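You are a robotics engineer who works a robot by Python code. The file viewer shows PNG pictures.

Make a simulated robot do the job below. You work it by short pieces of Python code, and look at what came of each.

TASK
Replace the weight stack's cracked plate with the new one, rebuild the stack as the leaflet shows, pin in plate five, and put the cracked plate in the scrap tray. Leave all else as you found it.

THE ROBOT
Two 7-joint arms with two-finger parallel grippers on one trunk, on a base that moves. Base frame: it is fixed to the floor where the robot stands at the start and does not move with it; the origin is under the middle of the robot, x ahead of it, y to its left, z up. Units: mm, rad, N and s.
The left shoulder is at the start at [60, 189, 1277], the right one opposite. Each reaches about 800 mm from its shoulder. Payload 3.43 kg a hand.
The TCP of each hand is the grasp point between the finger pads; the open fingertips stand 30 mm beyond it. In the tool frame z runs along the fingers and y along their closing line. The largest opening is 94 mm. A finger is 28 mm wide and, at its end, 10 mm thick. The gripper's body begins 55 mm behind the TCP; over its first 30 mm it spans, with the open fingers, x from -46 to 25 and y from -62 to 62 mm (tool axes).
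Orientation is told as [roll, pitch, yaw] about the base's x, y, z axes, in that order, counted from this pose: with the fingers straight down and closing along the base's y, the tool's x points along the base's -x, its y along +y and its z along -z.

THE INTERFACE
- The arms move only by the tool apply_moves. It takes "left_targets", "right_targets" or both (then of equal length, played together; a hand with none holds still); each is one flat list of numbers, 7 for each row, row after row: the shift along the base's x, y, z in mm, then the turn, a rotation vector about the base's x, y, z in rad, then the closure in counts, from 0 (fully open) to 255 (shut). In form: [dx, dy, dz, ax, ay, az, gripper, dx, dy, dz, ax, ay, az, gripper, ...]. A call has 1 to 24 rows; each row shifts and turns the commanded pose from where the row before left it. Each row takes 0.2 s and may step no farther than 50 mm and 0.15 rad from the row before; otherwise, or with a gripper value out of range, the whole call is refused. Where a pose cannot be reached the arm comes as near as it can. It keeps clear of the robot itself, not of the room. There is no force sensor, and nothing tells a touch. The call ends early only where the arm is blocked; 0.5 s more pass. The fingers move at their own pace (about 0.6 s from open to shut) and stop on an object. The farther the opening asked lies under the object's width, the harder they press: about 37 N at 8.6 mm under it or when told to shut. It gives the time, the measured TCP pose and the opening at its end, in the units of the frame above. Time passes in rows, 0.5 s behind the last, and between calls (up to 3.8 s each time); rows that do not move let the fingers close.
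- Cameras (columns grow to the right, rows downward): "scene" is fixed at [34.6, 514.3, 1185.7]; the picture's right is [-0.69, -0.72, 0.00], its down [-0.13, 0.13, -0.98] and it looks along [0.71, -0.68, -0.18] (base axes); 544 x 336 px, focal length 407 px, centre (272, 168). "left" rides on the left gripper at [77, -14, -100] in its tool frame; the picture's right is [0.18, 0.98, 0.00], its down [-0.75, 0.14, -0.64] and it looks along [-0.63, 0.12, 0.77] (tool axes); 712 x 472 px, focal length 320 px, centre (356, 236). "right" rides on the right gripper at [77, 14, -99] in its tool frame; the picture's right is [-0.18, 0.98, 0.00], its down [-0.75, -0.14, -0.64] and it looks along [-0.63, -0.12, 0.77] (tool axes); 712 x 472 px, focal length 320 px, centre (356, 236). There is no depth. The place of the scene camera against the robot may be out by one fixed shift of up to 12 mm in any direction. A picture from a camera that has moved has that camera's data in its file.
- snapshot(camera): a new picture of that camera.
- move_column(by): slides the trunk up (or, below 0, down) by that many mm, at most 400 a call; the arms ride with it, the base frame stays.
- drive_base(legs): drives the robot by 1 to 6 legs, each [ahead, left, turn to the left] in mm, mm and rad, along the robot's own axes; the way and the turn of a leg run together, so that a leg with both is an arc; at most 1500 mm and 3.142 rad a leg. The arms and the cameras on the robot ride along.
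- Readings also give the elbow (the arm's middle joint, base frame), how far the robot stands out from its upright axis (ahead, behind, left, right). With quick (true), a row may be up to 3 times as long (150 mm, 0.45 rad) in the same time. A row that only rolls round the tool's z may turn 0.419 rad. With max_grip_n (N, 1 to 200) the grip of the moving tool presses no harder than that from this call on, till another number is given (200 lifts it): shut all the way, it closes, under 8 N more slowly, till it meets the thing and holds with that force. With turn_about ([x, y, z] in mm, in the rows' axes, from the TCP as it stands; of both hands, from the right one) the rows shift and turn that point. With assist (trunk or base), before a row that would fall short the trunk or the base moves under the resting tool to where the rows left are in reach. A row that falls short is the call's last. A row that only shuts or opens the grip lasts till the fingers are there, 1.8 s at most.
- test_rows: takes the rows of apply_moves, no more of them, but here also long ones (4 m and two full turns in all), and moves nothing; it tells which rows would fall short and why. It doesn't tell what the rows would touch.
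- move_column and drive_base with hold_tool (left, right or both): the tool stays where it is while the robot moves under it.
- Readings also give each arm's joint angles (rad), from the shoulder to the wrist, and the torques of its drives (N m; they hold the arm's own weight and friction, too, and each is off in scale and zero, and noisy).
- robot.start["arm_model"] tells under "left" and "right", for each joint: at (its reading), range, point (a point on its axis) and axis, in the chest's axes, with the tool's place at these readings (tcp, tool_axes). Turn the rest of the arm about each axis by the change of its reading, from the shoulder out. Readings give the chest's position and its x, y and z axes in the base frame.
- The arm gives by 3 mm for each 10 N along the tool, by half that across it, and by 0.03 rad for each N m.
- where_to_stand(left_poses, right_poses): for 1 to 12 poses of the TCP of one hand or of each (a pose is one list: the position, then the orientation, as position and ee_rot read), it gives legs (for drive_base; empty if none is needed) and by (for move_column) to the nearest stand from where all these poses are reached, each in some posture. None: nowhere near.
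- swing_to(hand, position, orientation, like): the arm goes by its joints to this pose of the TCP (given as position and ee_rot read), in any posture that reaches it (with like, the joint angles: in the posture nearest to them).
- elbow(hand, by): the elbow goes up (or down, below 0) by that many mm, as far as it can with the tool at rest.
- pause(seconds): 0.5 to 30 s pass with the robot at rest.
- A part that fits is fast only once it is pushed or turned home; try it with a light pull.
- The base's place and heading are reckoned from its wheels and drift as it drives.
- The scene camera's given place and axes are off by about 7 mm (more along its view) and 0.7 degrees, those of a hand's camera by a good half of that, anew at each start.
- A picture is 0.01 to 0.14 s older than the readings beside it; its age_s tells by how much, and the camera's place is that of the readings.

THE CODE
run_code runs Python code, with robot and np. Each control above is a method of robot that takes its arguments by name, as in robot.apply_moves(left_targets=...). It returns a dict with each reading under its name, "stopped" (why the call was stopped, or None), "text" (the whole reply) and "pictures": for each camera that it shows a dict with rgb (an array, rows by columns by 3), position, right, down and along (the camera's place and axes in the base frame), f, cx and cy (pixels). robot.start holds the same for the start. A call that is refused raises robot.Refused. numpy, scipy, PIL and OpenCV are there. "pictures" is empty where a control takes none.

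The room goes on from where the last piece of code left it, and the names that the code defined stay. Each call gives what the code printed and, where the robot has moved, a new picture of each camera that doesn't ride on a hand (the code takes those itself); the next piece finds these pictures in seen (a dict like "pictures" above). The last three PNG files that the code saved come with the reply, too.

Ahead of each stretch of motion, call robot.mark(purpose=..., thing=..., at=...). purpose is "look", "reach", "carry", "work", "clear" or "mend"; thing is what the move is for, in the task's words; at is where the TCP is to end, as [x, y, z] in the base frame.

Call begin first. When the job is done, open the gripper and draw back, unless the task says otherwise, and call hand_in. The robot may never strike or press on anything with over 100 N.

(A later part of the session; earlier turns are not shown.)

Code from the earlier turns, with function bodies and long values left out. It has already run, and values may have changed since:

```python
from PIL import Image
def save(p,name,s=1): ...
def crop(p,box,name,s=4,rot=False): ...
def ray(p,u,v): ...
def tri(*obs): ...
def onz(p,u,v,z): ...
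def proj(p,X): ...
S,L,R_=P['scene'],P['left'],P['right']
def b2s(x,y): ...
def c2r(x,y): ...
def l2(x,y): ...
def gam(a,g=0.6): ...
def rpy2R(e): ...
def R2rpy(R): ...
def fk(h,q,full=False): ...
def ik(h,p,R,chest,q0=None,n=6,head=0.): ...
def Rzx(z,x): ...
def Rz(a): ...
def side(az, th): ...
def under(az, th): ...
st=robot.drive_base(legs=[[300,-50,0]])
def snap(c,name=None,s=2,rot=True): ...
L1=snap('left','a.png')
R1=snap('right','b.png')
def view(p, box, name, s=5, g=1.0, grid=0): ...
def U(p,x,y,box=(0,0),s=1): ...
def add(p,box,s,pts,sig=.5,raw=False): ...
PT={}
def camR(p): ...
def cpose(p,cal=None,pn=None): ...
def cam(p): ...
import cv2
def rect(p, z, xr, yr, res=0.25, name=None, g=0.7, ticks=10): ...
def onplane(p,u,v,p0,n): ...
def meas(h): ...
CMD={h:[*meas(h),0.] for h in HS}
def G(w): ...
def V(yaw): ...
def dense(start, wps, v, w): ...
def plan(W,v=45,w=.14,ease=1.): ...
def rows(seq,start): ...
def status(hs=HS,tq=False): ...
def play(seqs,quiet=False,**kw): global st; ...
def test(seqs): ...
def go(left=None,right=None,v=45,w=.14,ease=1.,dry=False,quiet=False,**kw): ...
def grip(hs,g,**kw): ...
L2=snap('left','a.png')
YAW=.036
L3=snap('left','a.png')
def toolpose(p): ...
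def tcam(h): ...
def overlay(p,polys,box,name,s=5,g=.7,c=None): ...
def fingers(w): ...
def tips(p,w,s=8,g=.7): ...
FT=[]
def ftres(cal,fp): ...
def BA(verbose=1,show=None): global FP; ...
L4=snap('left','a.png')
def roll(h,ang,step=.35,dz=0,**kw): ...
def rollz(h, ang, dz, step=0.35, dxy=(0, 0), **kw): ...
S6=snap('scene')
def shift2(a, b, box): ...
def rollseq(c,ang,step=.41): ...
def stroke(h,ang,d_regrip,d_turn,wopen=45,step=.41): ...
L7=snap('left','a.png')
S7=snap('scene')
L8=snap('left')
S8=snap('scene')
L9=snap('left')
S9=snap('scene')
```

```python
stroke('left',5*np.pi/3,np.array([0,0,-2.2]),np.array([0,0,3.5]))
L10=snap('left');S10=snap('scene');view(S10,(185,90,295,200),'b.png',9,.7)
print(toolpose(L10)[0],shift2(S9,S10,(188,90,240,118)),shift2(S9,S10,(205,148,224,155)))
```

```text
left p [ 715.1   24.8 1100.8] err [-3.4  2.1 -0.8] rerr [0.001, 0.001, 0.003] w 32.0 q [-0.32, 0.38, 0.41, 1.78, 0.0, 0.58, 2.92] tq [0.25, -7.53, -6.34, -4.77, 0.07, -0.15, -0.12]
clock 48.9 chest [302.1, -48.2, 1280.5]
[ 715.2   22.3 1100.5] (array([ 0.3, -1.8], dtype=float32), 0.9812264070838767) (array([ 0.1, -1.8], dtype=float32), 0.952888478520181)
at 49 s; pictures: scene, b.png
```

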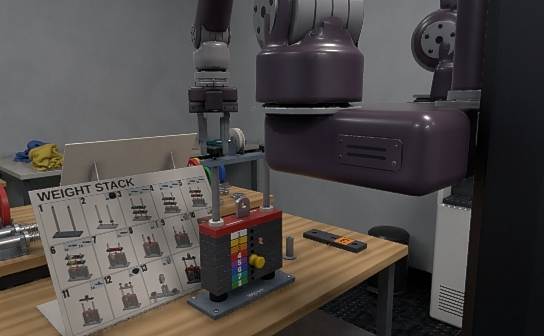

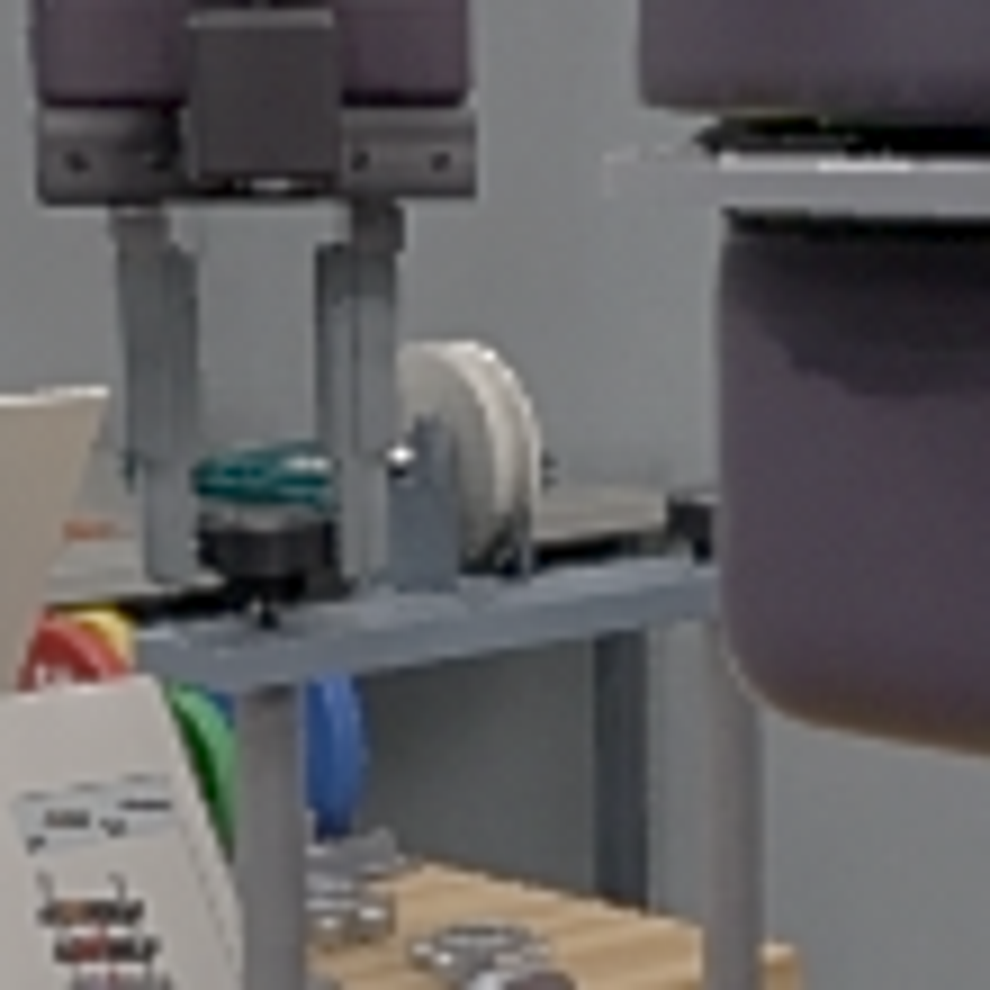

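```python
KLfree=[x.copy() if hasattr(x,'copy') else x for x in CMD['left']];print(KLfree[0],R2rpy(KLfree[1]).tolist())
p0=CMD['left'][0]
robot.mark(purpose="carry",thing="left knob",at=[655,165,771])
go(left=[dict(p=p0+[0,0,40],v=20,r=15),dict(p=[680,160,1120],R=V(2.8),r=60),dict(p=[657,165,810],R=V(2.9)),dict(p=[657,165,785],v=18)])
L11=snap('left','a.png');R3=snap('right','b.png')
```

```text
[ 718.5   22.7 1101.6] [0.0, 0.0, 2.5960000000000005]
left p [654.4 166.1 784. ] err [-2.6  1.1 -1. ] rerr [-0.001, -0.001, -0.0] w 32.0 q [0.09, 0.99, 1.05, 1.1, 0.03, 0.0, 2.79] tq [-0.47, -7.83, -4.05, -1.01, 0.01, 0.06, -0.03]
clock 52.3 chest [302.8, -48.3, 1276.2]
at 52 s; pictures: scene, a.png, b.png
```

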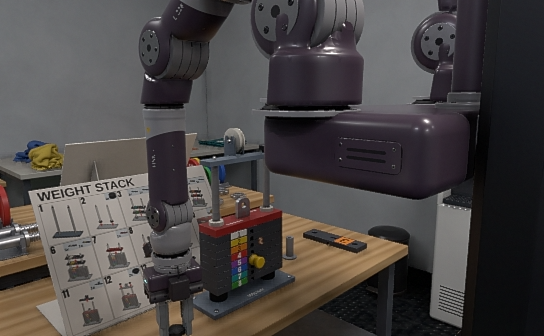

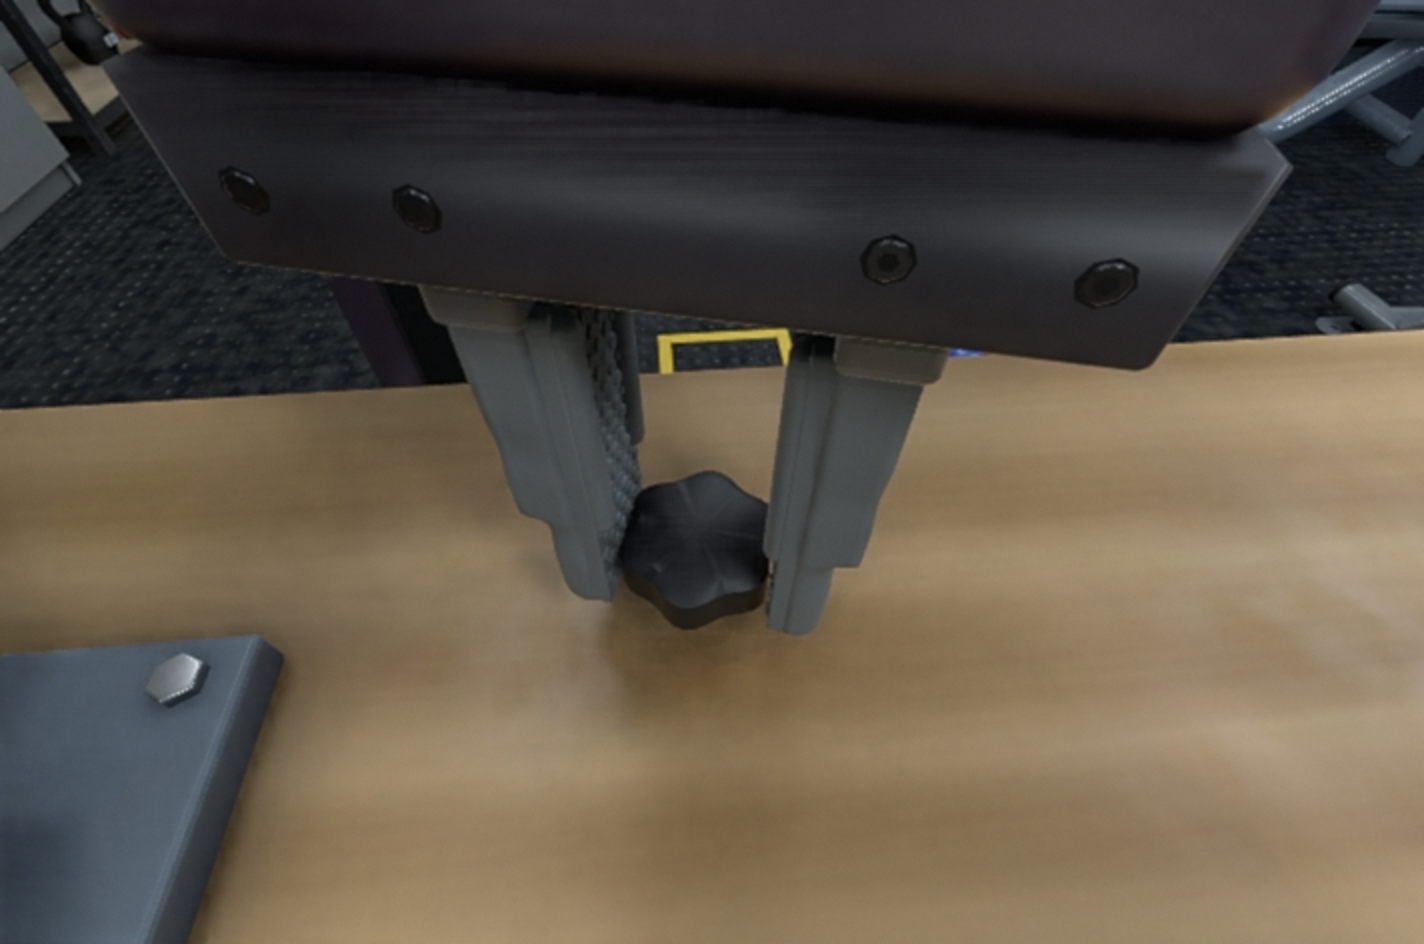

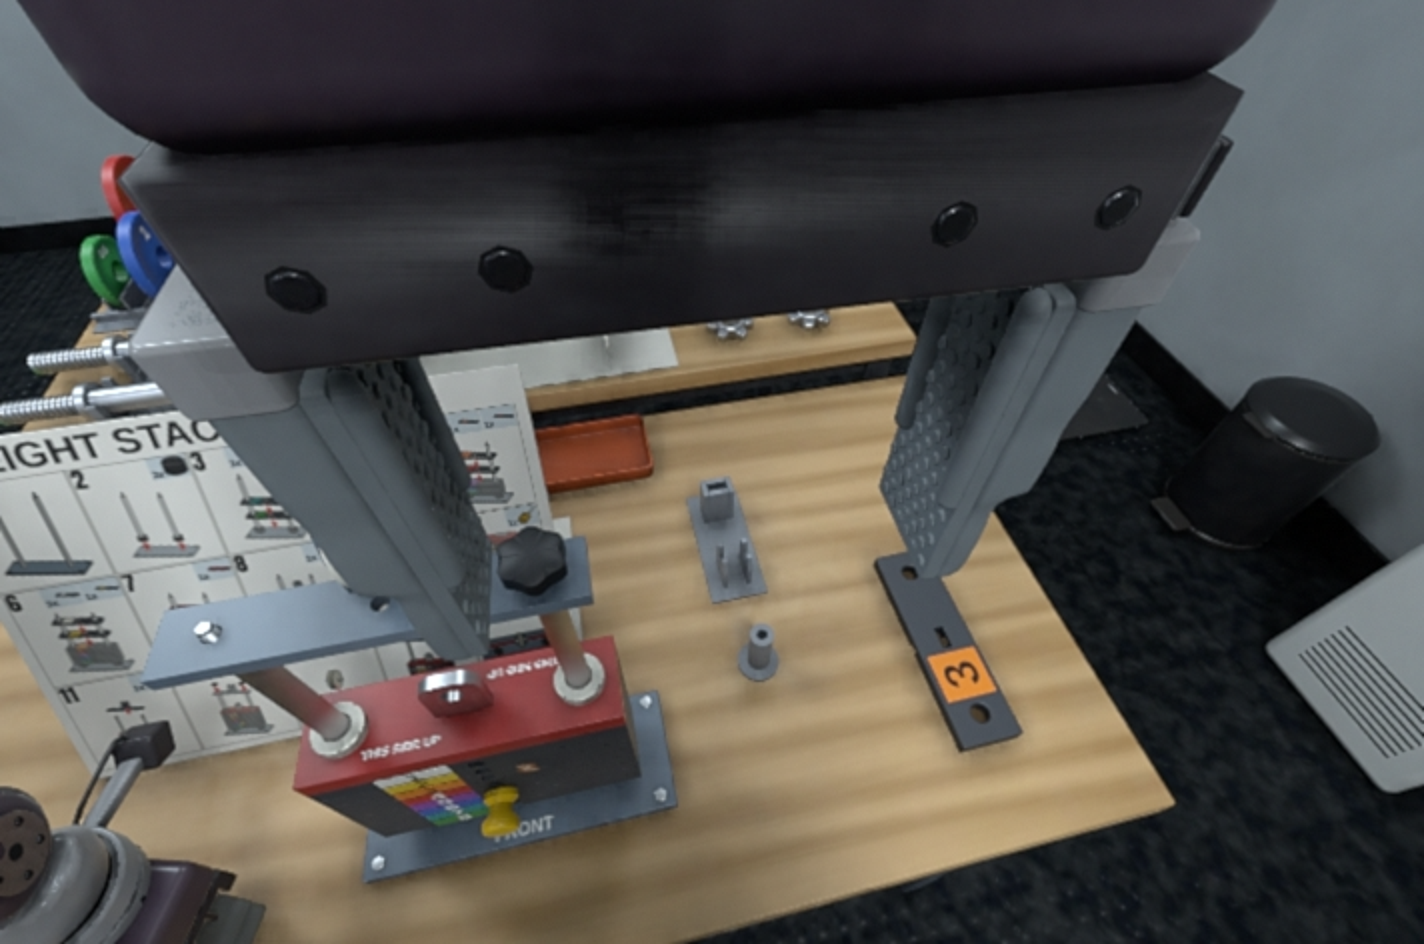

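```python
add(L11,(0,0),2,{'sFL':(177,676),'baseFL':(260,635),'baseFLb':(284,657)},.8)
add(L1,(330,260),6,{'baseFL':(54,932)},.6);add(R1,(60,255),5,{'baseFL':(606,928)},.6);add(L2,(260,160),5,{'baseFL':(536,1528)},.6);add(L3,(175,260),6,{'baseFL':(1316,792)},.6)
add(S,(180,115),6,{'baseFL':(212,1205),'baseFLb':(212,1228)},.6)
BA(show=['sFL','baseFL','baseFLb','kL','kR','barFL','tabFR','redFL','botFL'])
print(toolpose(L11)[0])
c=cam(L11);o,dd=ray(*U(c,284,657,(0,0),2));b=PT['baseFL'];t=(b[:2]-o[:2])@dd[:2]/(dd[:2]@dd[:2]);print(o+dd*t)
c=tcam('left');
for p,xy in ((L4,(699,531)),(L11,(697,533))):
    o,dd=ray(c,712-xy[0]/2,472-xy[1]/2);print(o+dd*(0-o[0])/dd[0])
```

```text
0 left rms 0.21 [] [-0.0918, -0.582, -0.1935, 0.0003, 0.0001, -0.0002]
1 right rms 0.31 [] [0.3135, 0.5892, 0.266, -0.0009, 0.0004, -0.0003]
2 scene rms 0.34 [('n2', [-1.3, -0.0])] 0
4 right rms 0.28 [] [-0.3196, 0.0105, 0.1771, 0.0001, -0.0007, -0.0]
3 left rms 0.46 [('redFL', [0.1, -1.3])] [0.4011, 0.0142, -0.1515, 0.0001, 0.0001, 0.0]
5 left rms 0.41 [] [0.2831, 0.7182, 0.0455, -0.0002, -0.0, 0.0007]
8 left rms 0.39 [] [-0.3754, -0.1103, 0.3577, 0.0, -0.0004, 0.0003]
24 left rms 0.12 [] [-0.1058, 0.1293, 0.131, -0.0001, -0.0001, 0.0]
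left [-1.5231, -1.3179, 5.5103, 0.0075, -0.008, -0.0037]
right [-1.0027, -1.5038, 1.7961, 0.0012, -0.0054, 0.0]
scene [-0.0677, -4.7281, 0.7594, 0.0039, 0.0006, 0.0044]
stand [-5.3878, 1.8146, -0.0027]
finger [13.57, 29.69, 0.71] [-1.3  0.4  1.8  0.1 -0.7  0.2 -0.3  3.5 -0.3 -0.6  0.3  0.5  0.1 -1.1 -0.2 -1.3  0.7  0.7  0.1 -0.7  0.4  0.5  0.4 -1.4 -0.8  0.6  0.1 -0.4  1.4]
barFL [ 697.5   46.8 1058.9] [0.5 0.5 1.1]
baseFL [665.3  69.8 749.3] [0.6 0.6 1.5]
baseFLb [666.   70.2 739.3] [0.8 1.  1.8]
botFL [687.3  46.1 774.9] [0.7 0.7 1.8]
kL [ 715.9   22.5 1076.5] [0.5 0.5 1. ]
kR [ 721.3 -127.4 1075.7] [0.6 0.6 1.1]
redFL [686.9  46.4 919.3] [0.6 0.6 1.4]
sFL [675.   58.8 752.1] [0.6 0.6 1.4]
tabFR [ 598.1 -599.8  736.2] [1.3 2.9 2.8]
[655.3 165.3 784.1]
[665.6  69.6 738.4]
[ 0.   0.3 17.7]
[ 0.   0.8 18.5]
at 52 s; pictures: none, as the robot has not moved
```

```python
go(left=[dict(p=CMD['left'][0]+[0,0,-10.4])],v=8)
KLtab=[np.array(CMD['left'][0]),np.array(CMD['left'][1])]
L12=snap('left')
robot.mark(purpose="clear",thing="left knob",at=[700,160,1130])
grip('left',G(48),quiet=True)
L13=snap('left')
Image.fromarray(np.hstack([np.array(view(p,(260,200,440,340),None,4,.6)) for p in (L12,L13)])).save('b.png')
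KR=np.array([721.3,-127.4,1075.7])
robot.mark(purpose="reach",thing="right knob",at=[721.3,-127.4,1093])
go(left=[dict(p=CMD['left'][0]+[0,0,45],v=25,r=20),dict(p=[700,160,1130],R=V(YAW+np.pi/2),g=G(58))],
   right=[dict(p=KR+[2,0,95],R=V(-1.6),g=G(55),r=25),dict(p=KR+[2,0,55],R=V(YAW-2*np.pi/3))])
R4=snap('right','a.png');L14=snap('left','c.png')
```

```text
left p [652.6 165.8 773.5] err [-4.4  0.8 -1.1] rerr [-0.001, -0.001, -0.0] w 32.0 q [0.09, 1.03, 1.06, 1.05, 0.04, 0.0, 2.78] tq [-0.38, -7.92, -3.98, -1.22, 0.01, 0.02, -0.06]
clock 53.4 chest [302.5, -48.4, 1276.2]
left p [ 697.6  161.1 1131.2] err [-2.4  1.1  1.2] rerr [0.002, 0.003, -0.002] w 58.0 q [0.06, 0.29, 0.28, 2.0, -0.0, 0.57, 1.55] tq [-0.54, -5.93, -5.99, -5.09, 0.03, 0.0, -0.03]
right p [ 721.3 -127.3 1132.1] err [-2.   0.1  1.4] rerr [-0.003, 0.006, -0.005] w 54.9 q [-0.3, 0.38, 0.29, 1.82, 0.0, 0.66, 2.36] tq [-0.26, -10.9, -6.19, -3.66, -0.01, 0.08, -0.02]
clock 58.8 chest [301.7, -46.9, 1280.8]
at 59 s; pictures: scene, b.png, a.png, c.png
```

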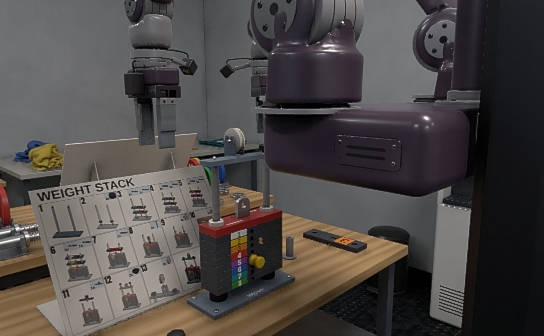

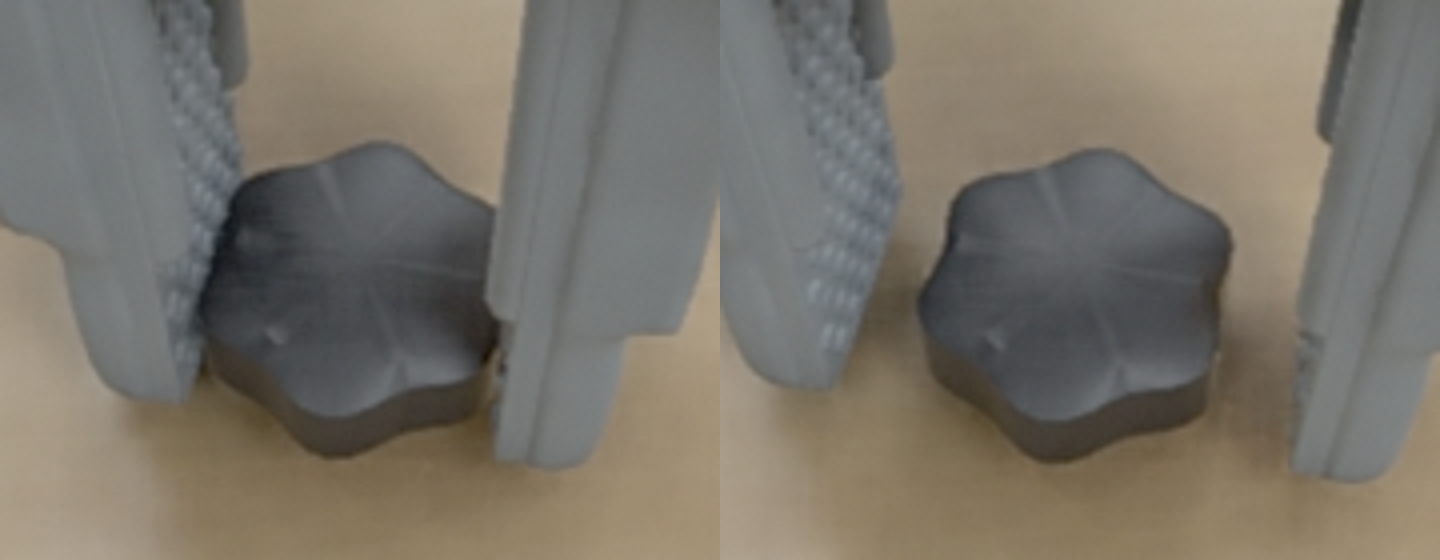

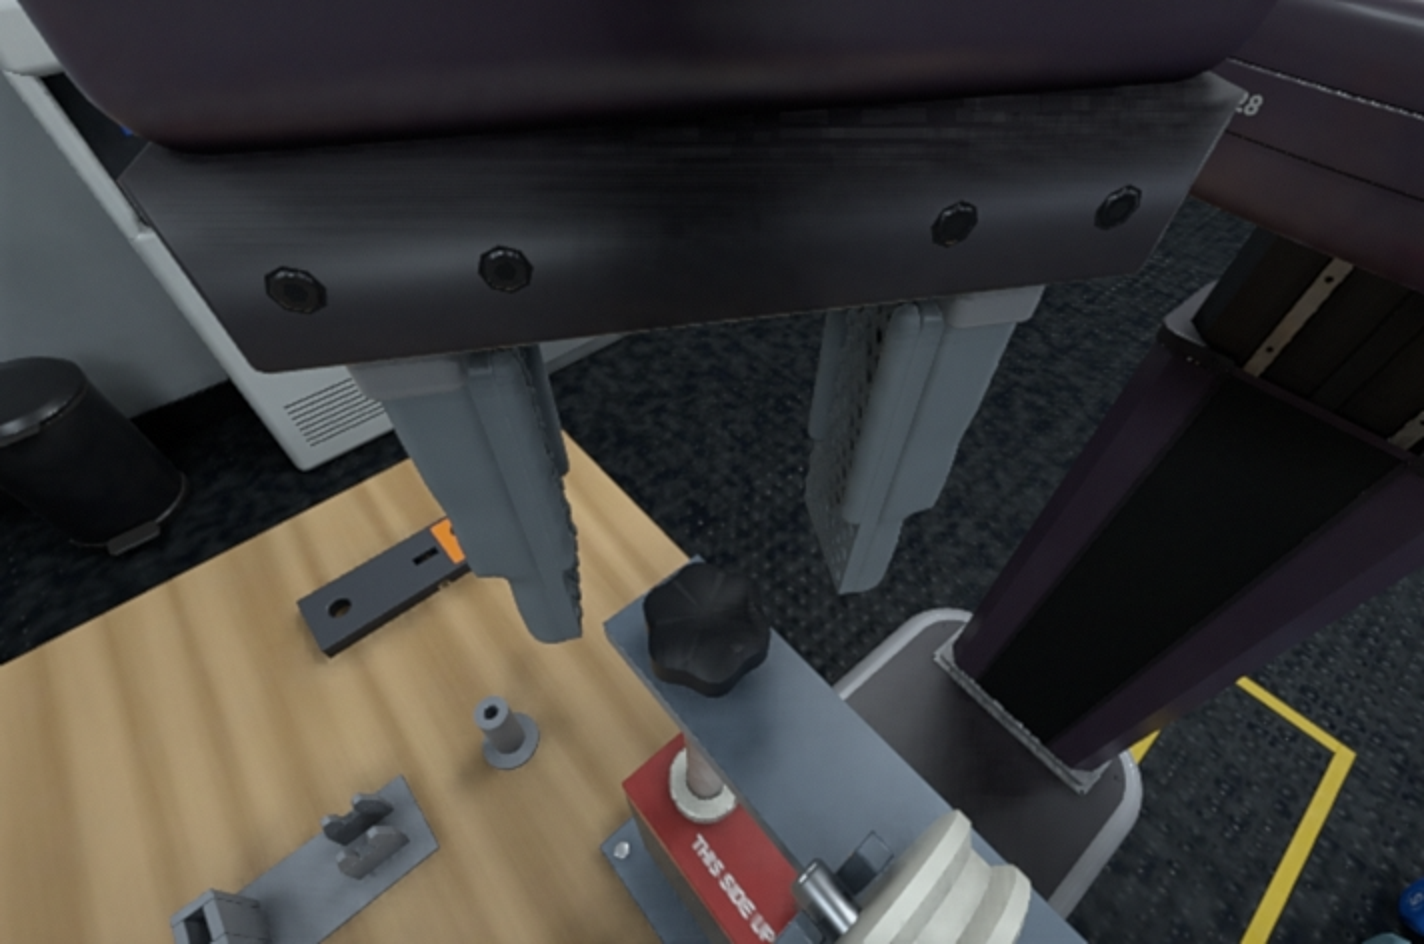

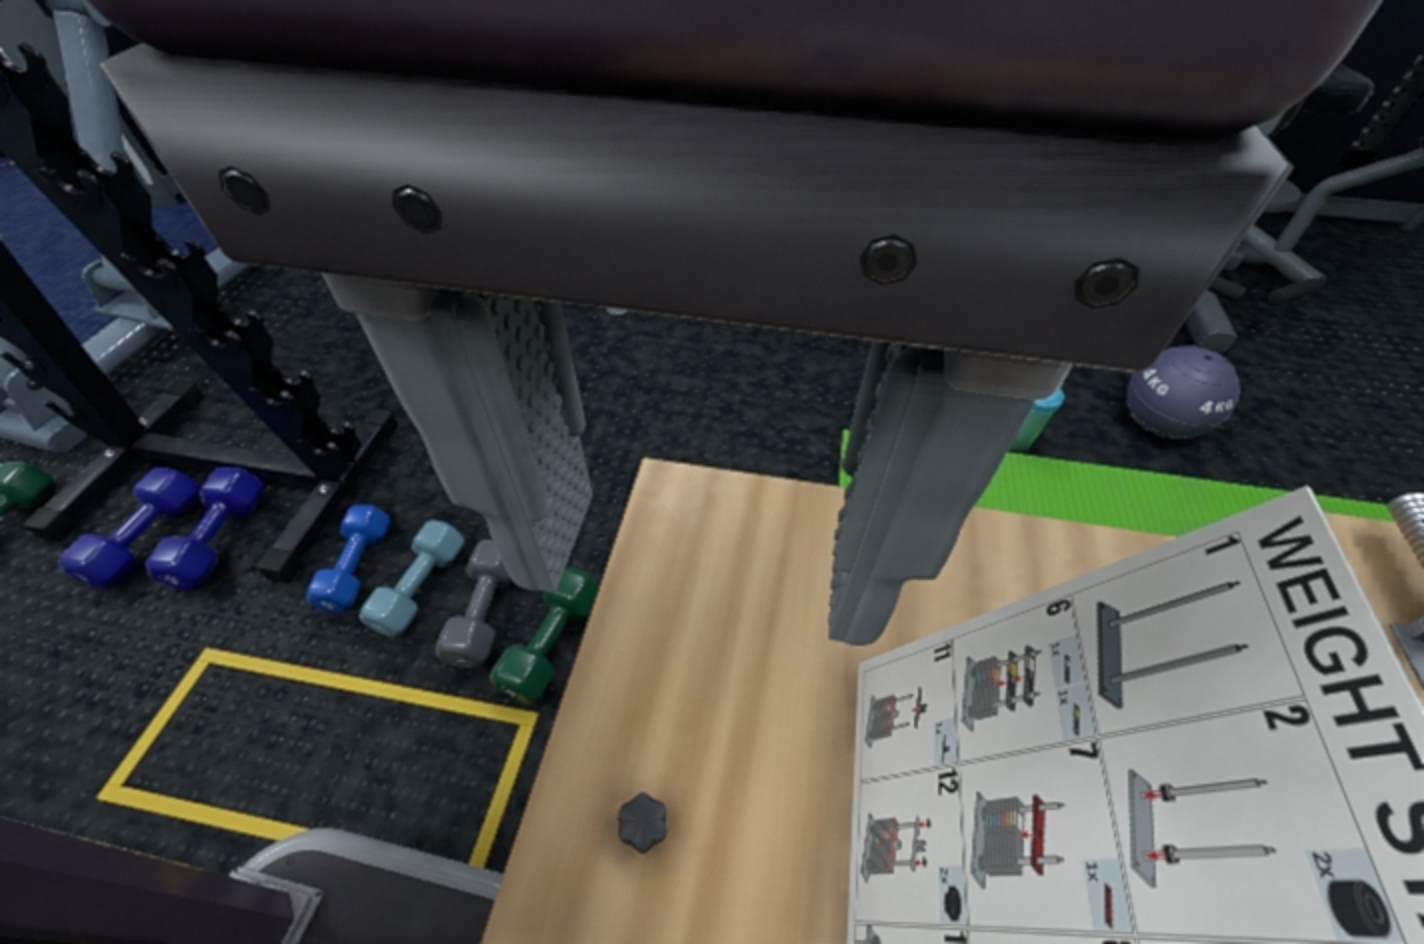

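```python
view(R4,(270,255,480,472),'a.png',6,.55)
view(R4,(70,200,300,472),'b.png',5,.7)
```

```text
at 59 s; pictures: a.png, b.png
```

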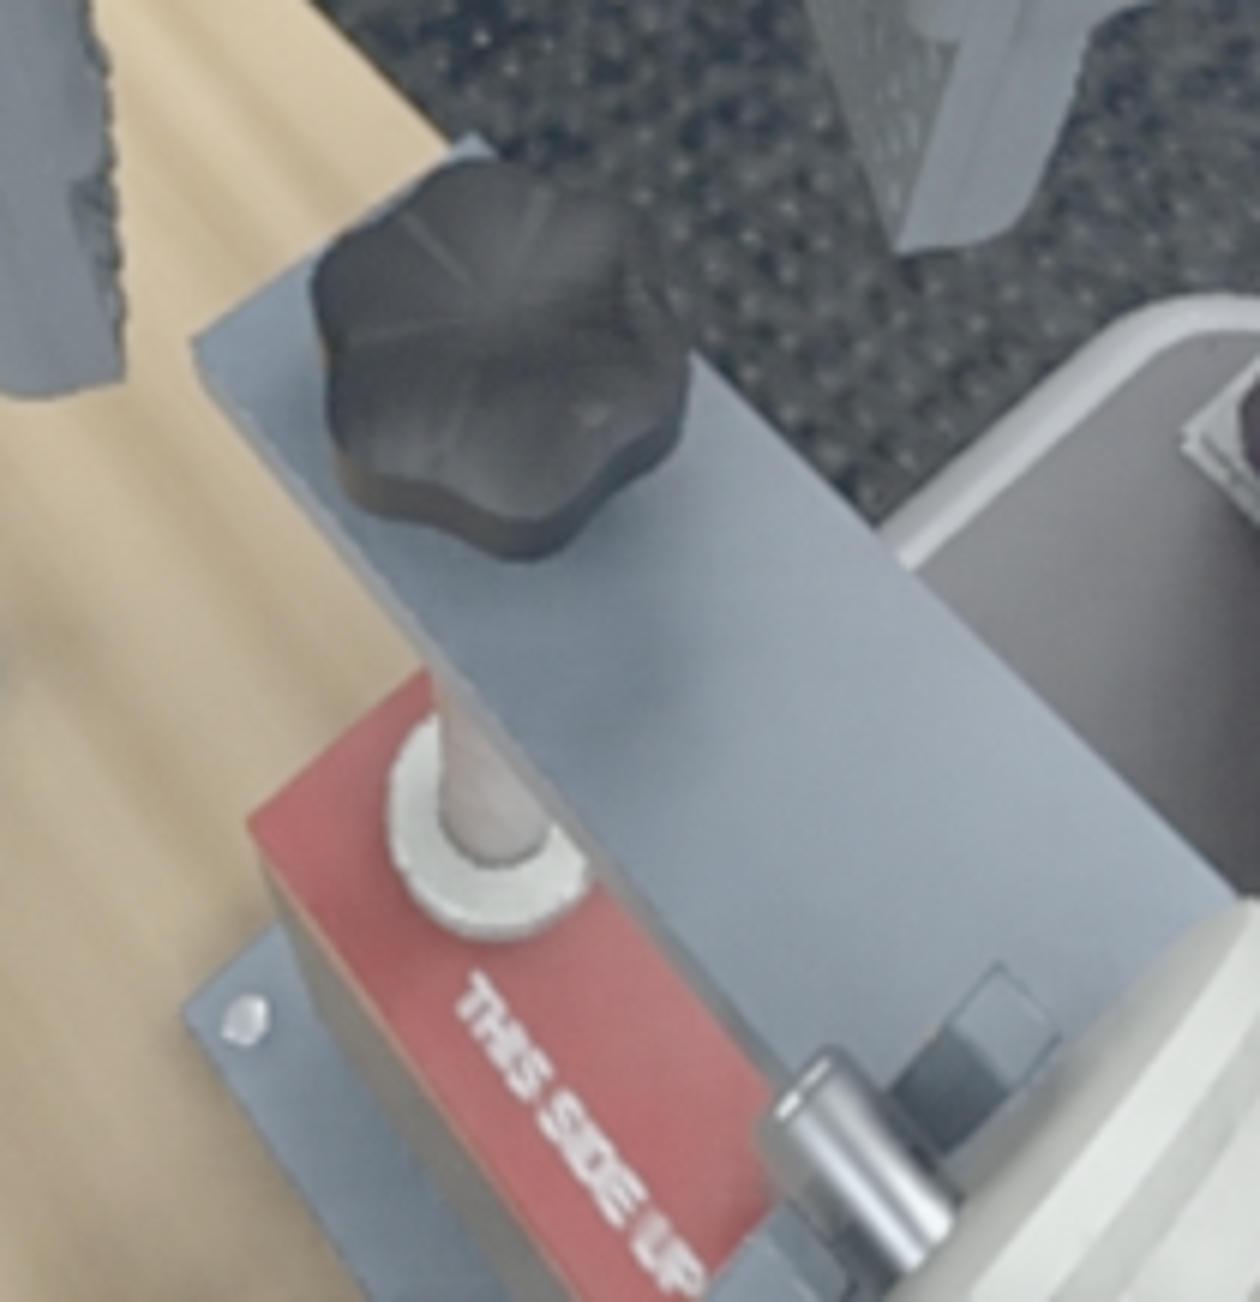

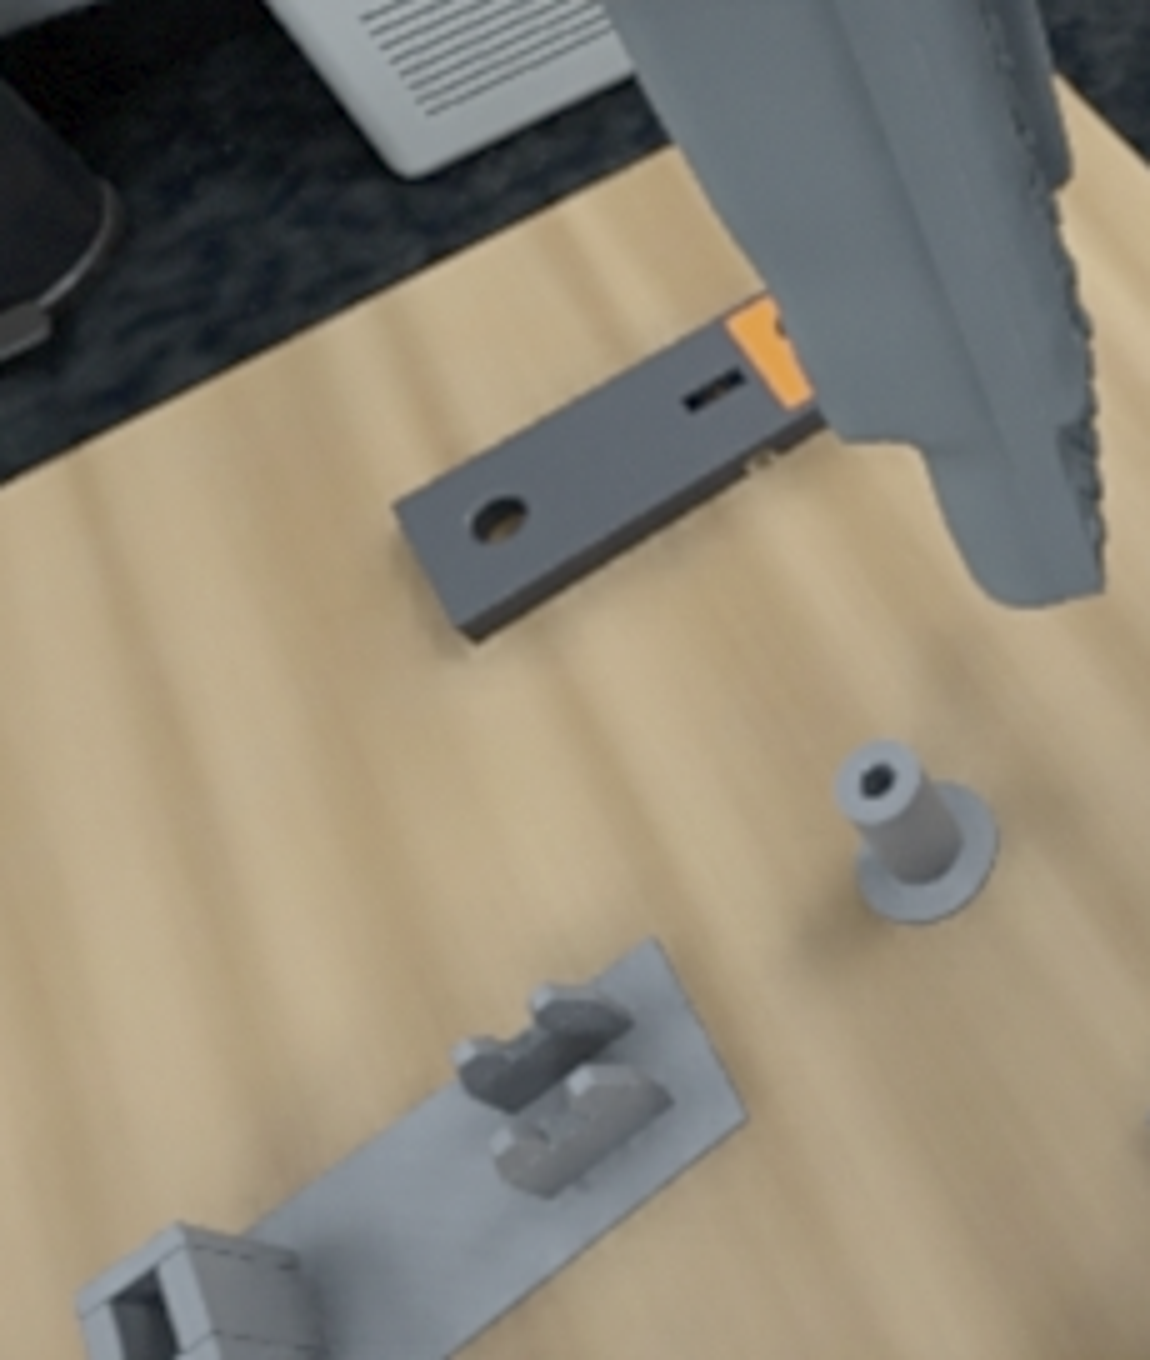

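```python
add(R4,(270,255),6,{'kR':(503,313),'barBR':(190,343),'barFR':(473,131),'redBR':(246,822),'bushR':(495,815),'sBR':(246,1020)})
add(R4,(70,200),5,{'n2':(392,505),'n1':(455,629),'nh_far':(499,520),'lab2':(726,319),'lab1':(786,409),'ph':(877,780),'hp2':(654,936),'hp1':(749,1116),'sh':(146,1325)})
FT+= [('right',54.9,1,1,712-270-124/6,472-255-380/6,.4),('right',54.9,-1,1,712-270-899/6,472-255-252/6,.4)]
BA()
tp,tR=toolpose(R4);print('knob in tool',tR.T@(PT['kR']-tp),tp,CMD['right'][0],PT['kR']-tp)
```

```text
0 left rms 0.25 [] [-0.1049, -0.4523, -0.3647, -0.0002, 0.0003, -0.0004]
1 right rms 0.31 [] [0.5179, 0.7989, 0.191, -0.0005, 0.0003, 0.0001]
2 scene rms 0.36 [('n2', [-1.3, -0.0])] 0
4 right rms 0.28 [] [-0.3376, -0.0463, 0.1902, 0.0003, -0.0008, 0.0]
3 left rms 0.46 [('redFL', [0.1, -1.3])] [0.3938, 0.0596, -0.1422, -0.0, 0.0, -0.0003]
5 left rms 0.42 [] [0.0577, 1.1013, -0.0896, -0.0002, -0.0002, 0.0011]
8 left rms 0.38 [] [-0.4974, 0.2735, 0.7497, 0.0001, -0.0006, 0.0006]
24 left rms 0.13 [] [-0.1611, 0.4478, 0.2666, -0.0003, -0.0002, 0.0002]
28 right rms 0.23 [] [0.9441, -1.015, 0.1674, -0.0, 0.0007, 0.0004]
left [-1.5593, -1.2357, 4.6397, 0.0072, -0.0079, -0.0033]
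right [-1.1171, -1.664, 1.4254, 0.0002, -0.0049, -0.0002]
scene [0.5694, -4.3413, 0.3052, 0.0053, -0.0001, 0.0048]
stand [-5.1416, 1.3468, -0.0019]
finger [13.64, 29.71, 0.95] [-1.5  0.1  1.5 -0.  -0.4  0.3 -0.2  3.5 -0.2 -0.6  0.2  0.5  0.3 -1.2  0.1 -1.3  0.4  0.7  0.3 -0.5  1.3  0.6  0.1 -1.  -1.3  0.7 -1.4 -0.9  0.8  0.8  0.1
 -0.4  1.9]
barBL [ 733.4   47.8 1059.1] [0.4 0.5 1.1]
barBR [ 740.1 -151.7 1058.7] [0.5 0.6 1.1]
barFL [ 697.4   46.9 1059.6] [0.4 0.4 1. ]
barFR [ 704.6 -152.7 1059.8] [0.5 0.6 1.1]
barhole [ 718.5  -52.  1060.2] [0.5 0.6 1.1]
baseFL [665.3  69.9 750.2] [0.6 0.6 1.4]
baseFLb [666.1  70.2 740.2] [0.8 1.  1.8]
botBL [744.1  48.  775.9] [0.6 0.7 3.8]
botFL [687.3  46.2 775.9] [0.6 0.6 1.7]
botFR [ 694.4 -152.4  776.4] [0.8 0.8 1.9]
bushL [717.1  22.9 927.2] [0.5 0.5 1.3]
bushR [ 722.1 -127.2  926.8] [0.6 0.6 1.4]
hp1 [ 855.3 -243.3  743.1] [1.1 1.2 2.7]
hp2 [ 857.8 -302.9  742.2] [1.3 1.6 3.4]
hp3 [ 989.1 -239.4  746.8] [5.7 1.6 6.5]
kL [ 715.8   22.6 1077.2] [0.4 0.5 1. ]
kR [ 720.7 -127.5 1077. ] [0.5 0.5 1. ]
lab1 [ 754.6 -434.   754.3] [1.  1.6 2.2]
lab2 [ 756.1 -480.4  757.1] [1.1 1.9 2.4]
lab3 [ 712.2 -484.3  754.4] [1.  1.9 2.3]
lab4 [ 709.4 -437.2  752.7] [1.  1.7 2.3]
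n1 [ 869.5 -424.9  753. ] [1.3 1.7 2.4]
n2 [ 871.9 -482.   753.3] [1.4 2.2 2.5]
n3 [ 673.3 -489.7  753.8] [1.  1.8 2.1]
n4 [ 670.5 -431.9  755.1] [1.  1.7 2.2]
nh_far [ 845.9 -452.7  754.8] [1.2 1.8 2.3]
nh_near [ 696.1 -460.2  754.2] [1.  1.7 2.1]
ph [ 786.7 -275.7  798.9] [0.8 1.  1.8]
redBL [744.4  48.4 919. ] [0.5 0.5 1.4]
redBR [ 750.8 -151.2  919.7] [0.6 0.7 1.4]
redFL [686.8  46.4 920.2] [0.5 0.6 1.4]
redFR [ 693.6 -152.7  919.5] [0.7 0.7 1.4]
sBL [755.   61.6 752.5] [0.6 0.6 1.8]
sBR [ 762.7 -163.6  753. ] [0.7 0.8 2. ]
sFL [675.   58.9 753.1] [0.5 0.6 1.3]
sFR [ 682.8 -166.3  752.6] [0.8 0.9 1.9]
sh [ 965.8 -268.9  795.4] [1.8 1.6 3.4]
tabFR [ 598.  -598.2  738.3] [1.2 2.6 2.7]
knob in tool [ 0.9 -1.  54.4] [ 721.4 -128.6 1131.4] [ 723.3 -127.4 1130.7] [ -0.7   1.1 -54.4]
at 59 s; pictures: none, as the robot has not moved
```

```python
go(right=[dict(p=CMD['right'][0]+[-.7,1.1,-36.6])],v=18,quiet=True)
grip('right',255)
KRgrip=[np.array(CMD['right'][0]),np.array(CMD['right'][1])]
R5=snap('right','a.png')
assert 30<st['right_grip_width']<34
robot.mark(purpose="work",thing="right knob",at=[720.7,-127.5,1100])
rollz('right',5*np.pi/3,2.5,step=.38)
RK=[snap('right')]
print(toolpose(R5)[0],toolpose(RK[0])[0])
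view(RK[0],(0,0,712,472),'b.png',2)
```

```text
right p [ 721.4 -126.9 1094. ] err [-1.2 -0.6 -0.1] rerr [-0.005, 0.003, -0.004] w 32.1 q [-0.3, 0.44, 0.34, 1.81, -0.01, 0.56, 2.37] tq [-1.29, -11.84, -5.69, -2.41, 0.14, 0.24, 0.06]
clock 60.6 chest [302.3, -47.1, 1279.8]
right p [ 721.5 -126.5 1095.4] err [-1.1 -0.2 -1.2] rerr [-0.0, 0.007, 0.005] w 32.1 q [-0.3, 0.43, 0.34, 1.81, 0.0, 0.56, -2.89] tq [0.9, -13.5, -7.23, -2.99, -0.25, 0.77, 0.03]
clock 65.1 chest [302.6, -46.8, 1280.0]
[ 720.6 -127.9 1095.2] [ 720.2 -127.  1095.3]
at 65 s; pictures: scene, a.png, b.png
```

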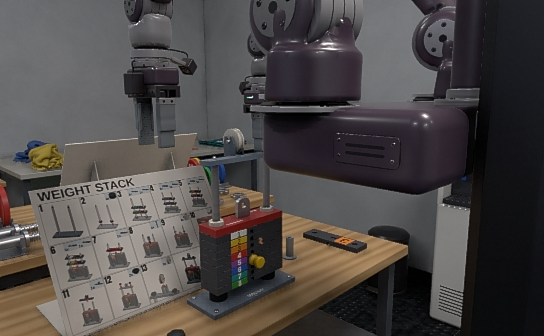

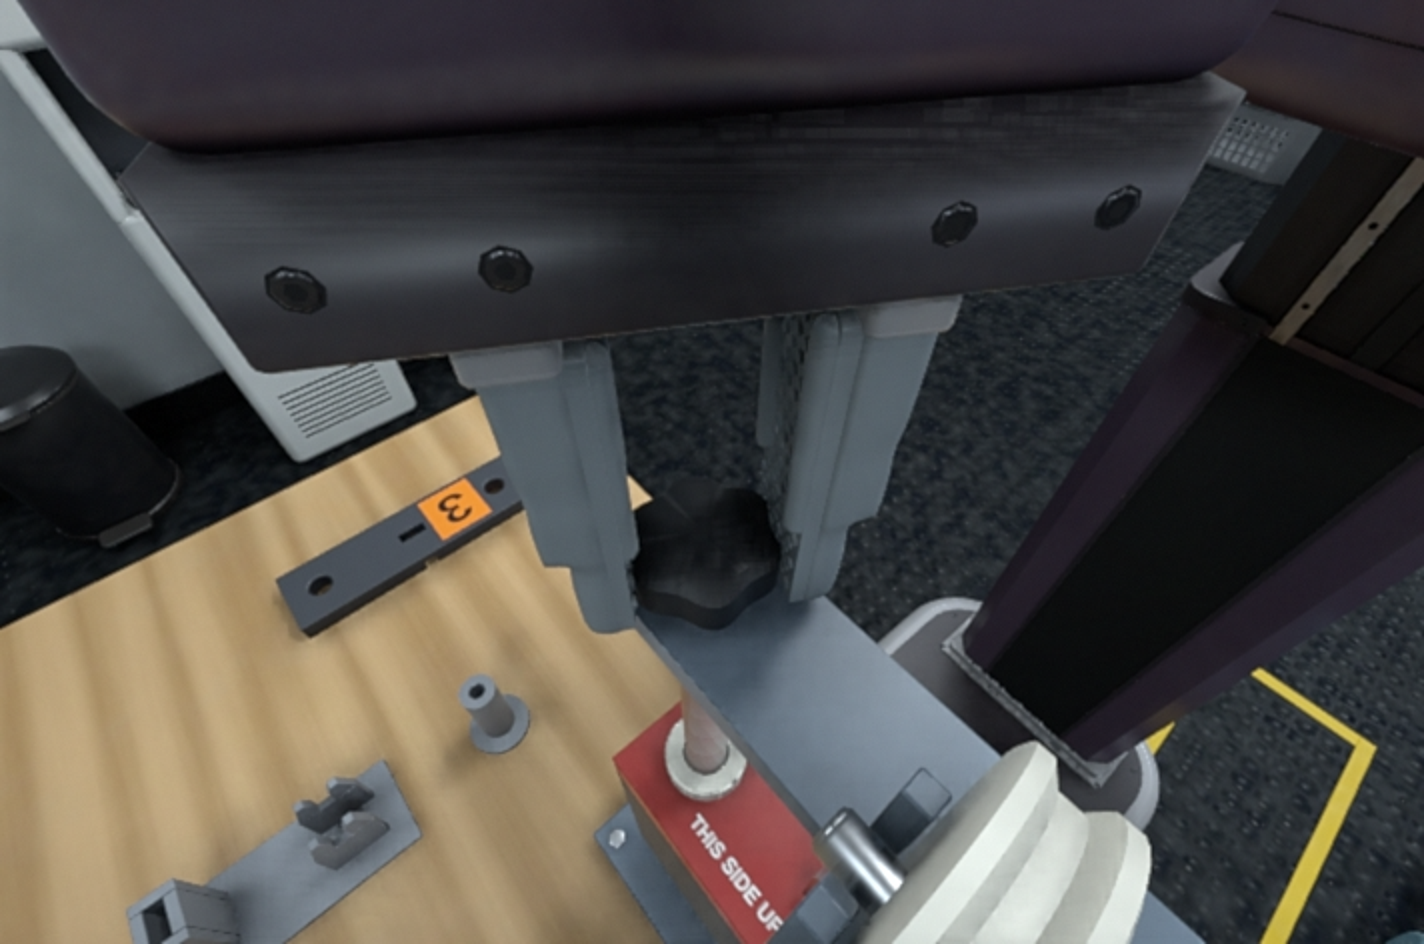

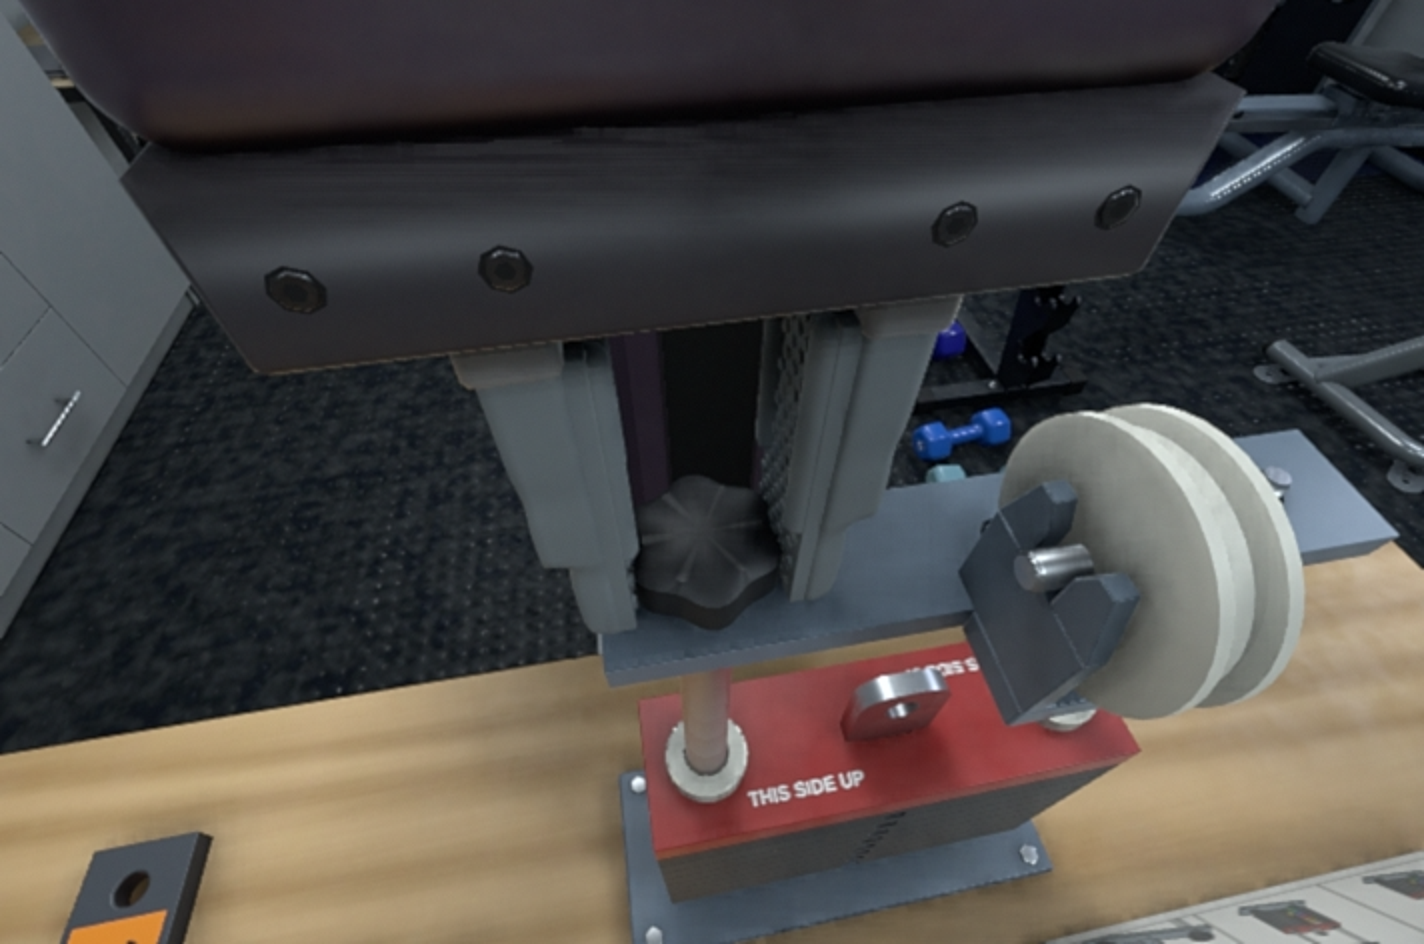

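```python
for k,(a,b) in enumerate([(-1.25,2.5),(-1.25,2.5),(-1.25,3.5),(-2.25,3.5)]):
    stroke('right',5*np.pi/3,np.array([0,0,a]),np.array([0,0,b]))
    RK.append(snap('right'))
    print(k+2,toolpose(RK[-1])[0],CMD['right'][0],'bar shift',shift2(RK[-2],RK[-1],(712-700//1+0,472-300,712-655,472-205)),'fork',shift2(RK[-2],RK[-1],(712-575,472-365,712-475,472-235)))
    assert 30<st['right_grip_width']<34
view(RK[-1],(0,0,712,472),'b.png',2)
```

```text
right p [ 720.6 -127.2 1097.2] err [-2.  -0.9 -0.7] rerr [0.005, 0.006, 0.001] w 32.1 q [-0.3, 0.41, 0.39, 1.78, 0.01, 0.56, -2.89] tq [-0.01, -12.58, -6.21, -2.43, -0.07, 0.65, -0.04]
clock 73.3 chest [303.4, -46.7, 1282.6]
2 [ 720.4 -126.3 1097.8] [ 722.6 -126.3 1097.9] bar shift (array([ 4.8, -0.7], dtype=float32), 0.980626248089433) fork (array([ 1.6, -3.1], dtype=float32), 0.8946248033355668)
right p [ 721.3 -124.7 1098.3] err [-1.3  1.6 -0.8] rerr [-0.003, 0.005, -0.002] w 32.1 q [-0.3, 0.38, 0.45, 1.74, -0.0, 0.58, -2.87] tq [-0.72, -12.71, -6.65, -3.12, 0.26, 0.17, -0.02]
clock 81.2 chest [303.1, -47.0, 1282.6]
3 [ 719.9 -126.9 1097.8] [ 722.6 -126.3 1099.1] bar shift (array([0.4, 2.7], dtype=float32), 0.9835863339363783) fork (array([0.5, 0.9], dtype=float32), 0.9871049950531899)
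right p [ 721.6 -125.9 1099.5] err [-1.   0.4 -1.9] rerr [-0.002, 0.01, 0.001] w 32.1 q [-0.3, 0.36, 0.48, 1.72, 0.0, 0.59, -2.88] tq [-0.61, -13.12, -7.96, -4.54, -0.19, 0.25, -0.01]
clock 89.1 chest [302.3, -46.7, 1285.2]
4 [ 720.5 -127.  1099.5] [ 722.6 -126.3 1101.4] bar shift (array([-0.2, -3.8], dtype=float32), 0.9908636713061763) fork (array([ 0.8, -3. ], dtype=float32), 0.9846926544532628)
right p [ 721.2 -126.  1103.7] err [-1.4  0.3  1.1] rerr [-0.001, 0.006, 0.004] w 31.7 q [-0.3, 0.36, 0.48, 1.72, 0.0, 0.59, -2.88] tq [-0.67, -11.7, -6.17, -3.11, 0.06, -0.07, -0.05]
clock 97.2 chest [301.7, -46.3, 1285.5]
5 [ 720.  -126.4 1103.9] [ 722.6 -126.3 1102.6] bar shift (array([19.8, 14.1], dtype=float32), 0.932546755277076) fork (array([ 2.4, -5.2], dtype=float32), 0.930882422617981)
at 97 s; pictures: scene, b.png
```

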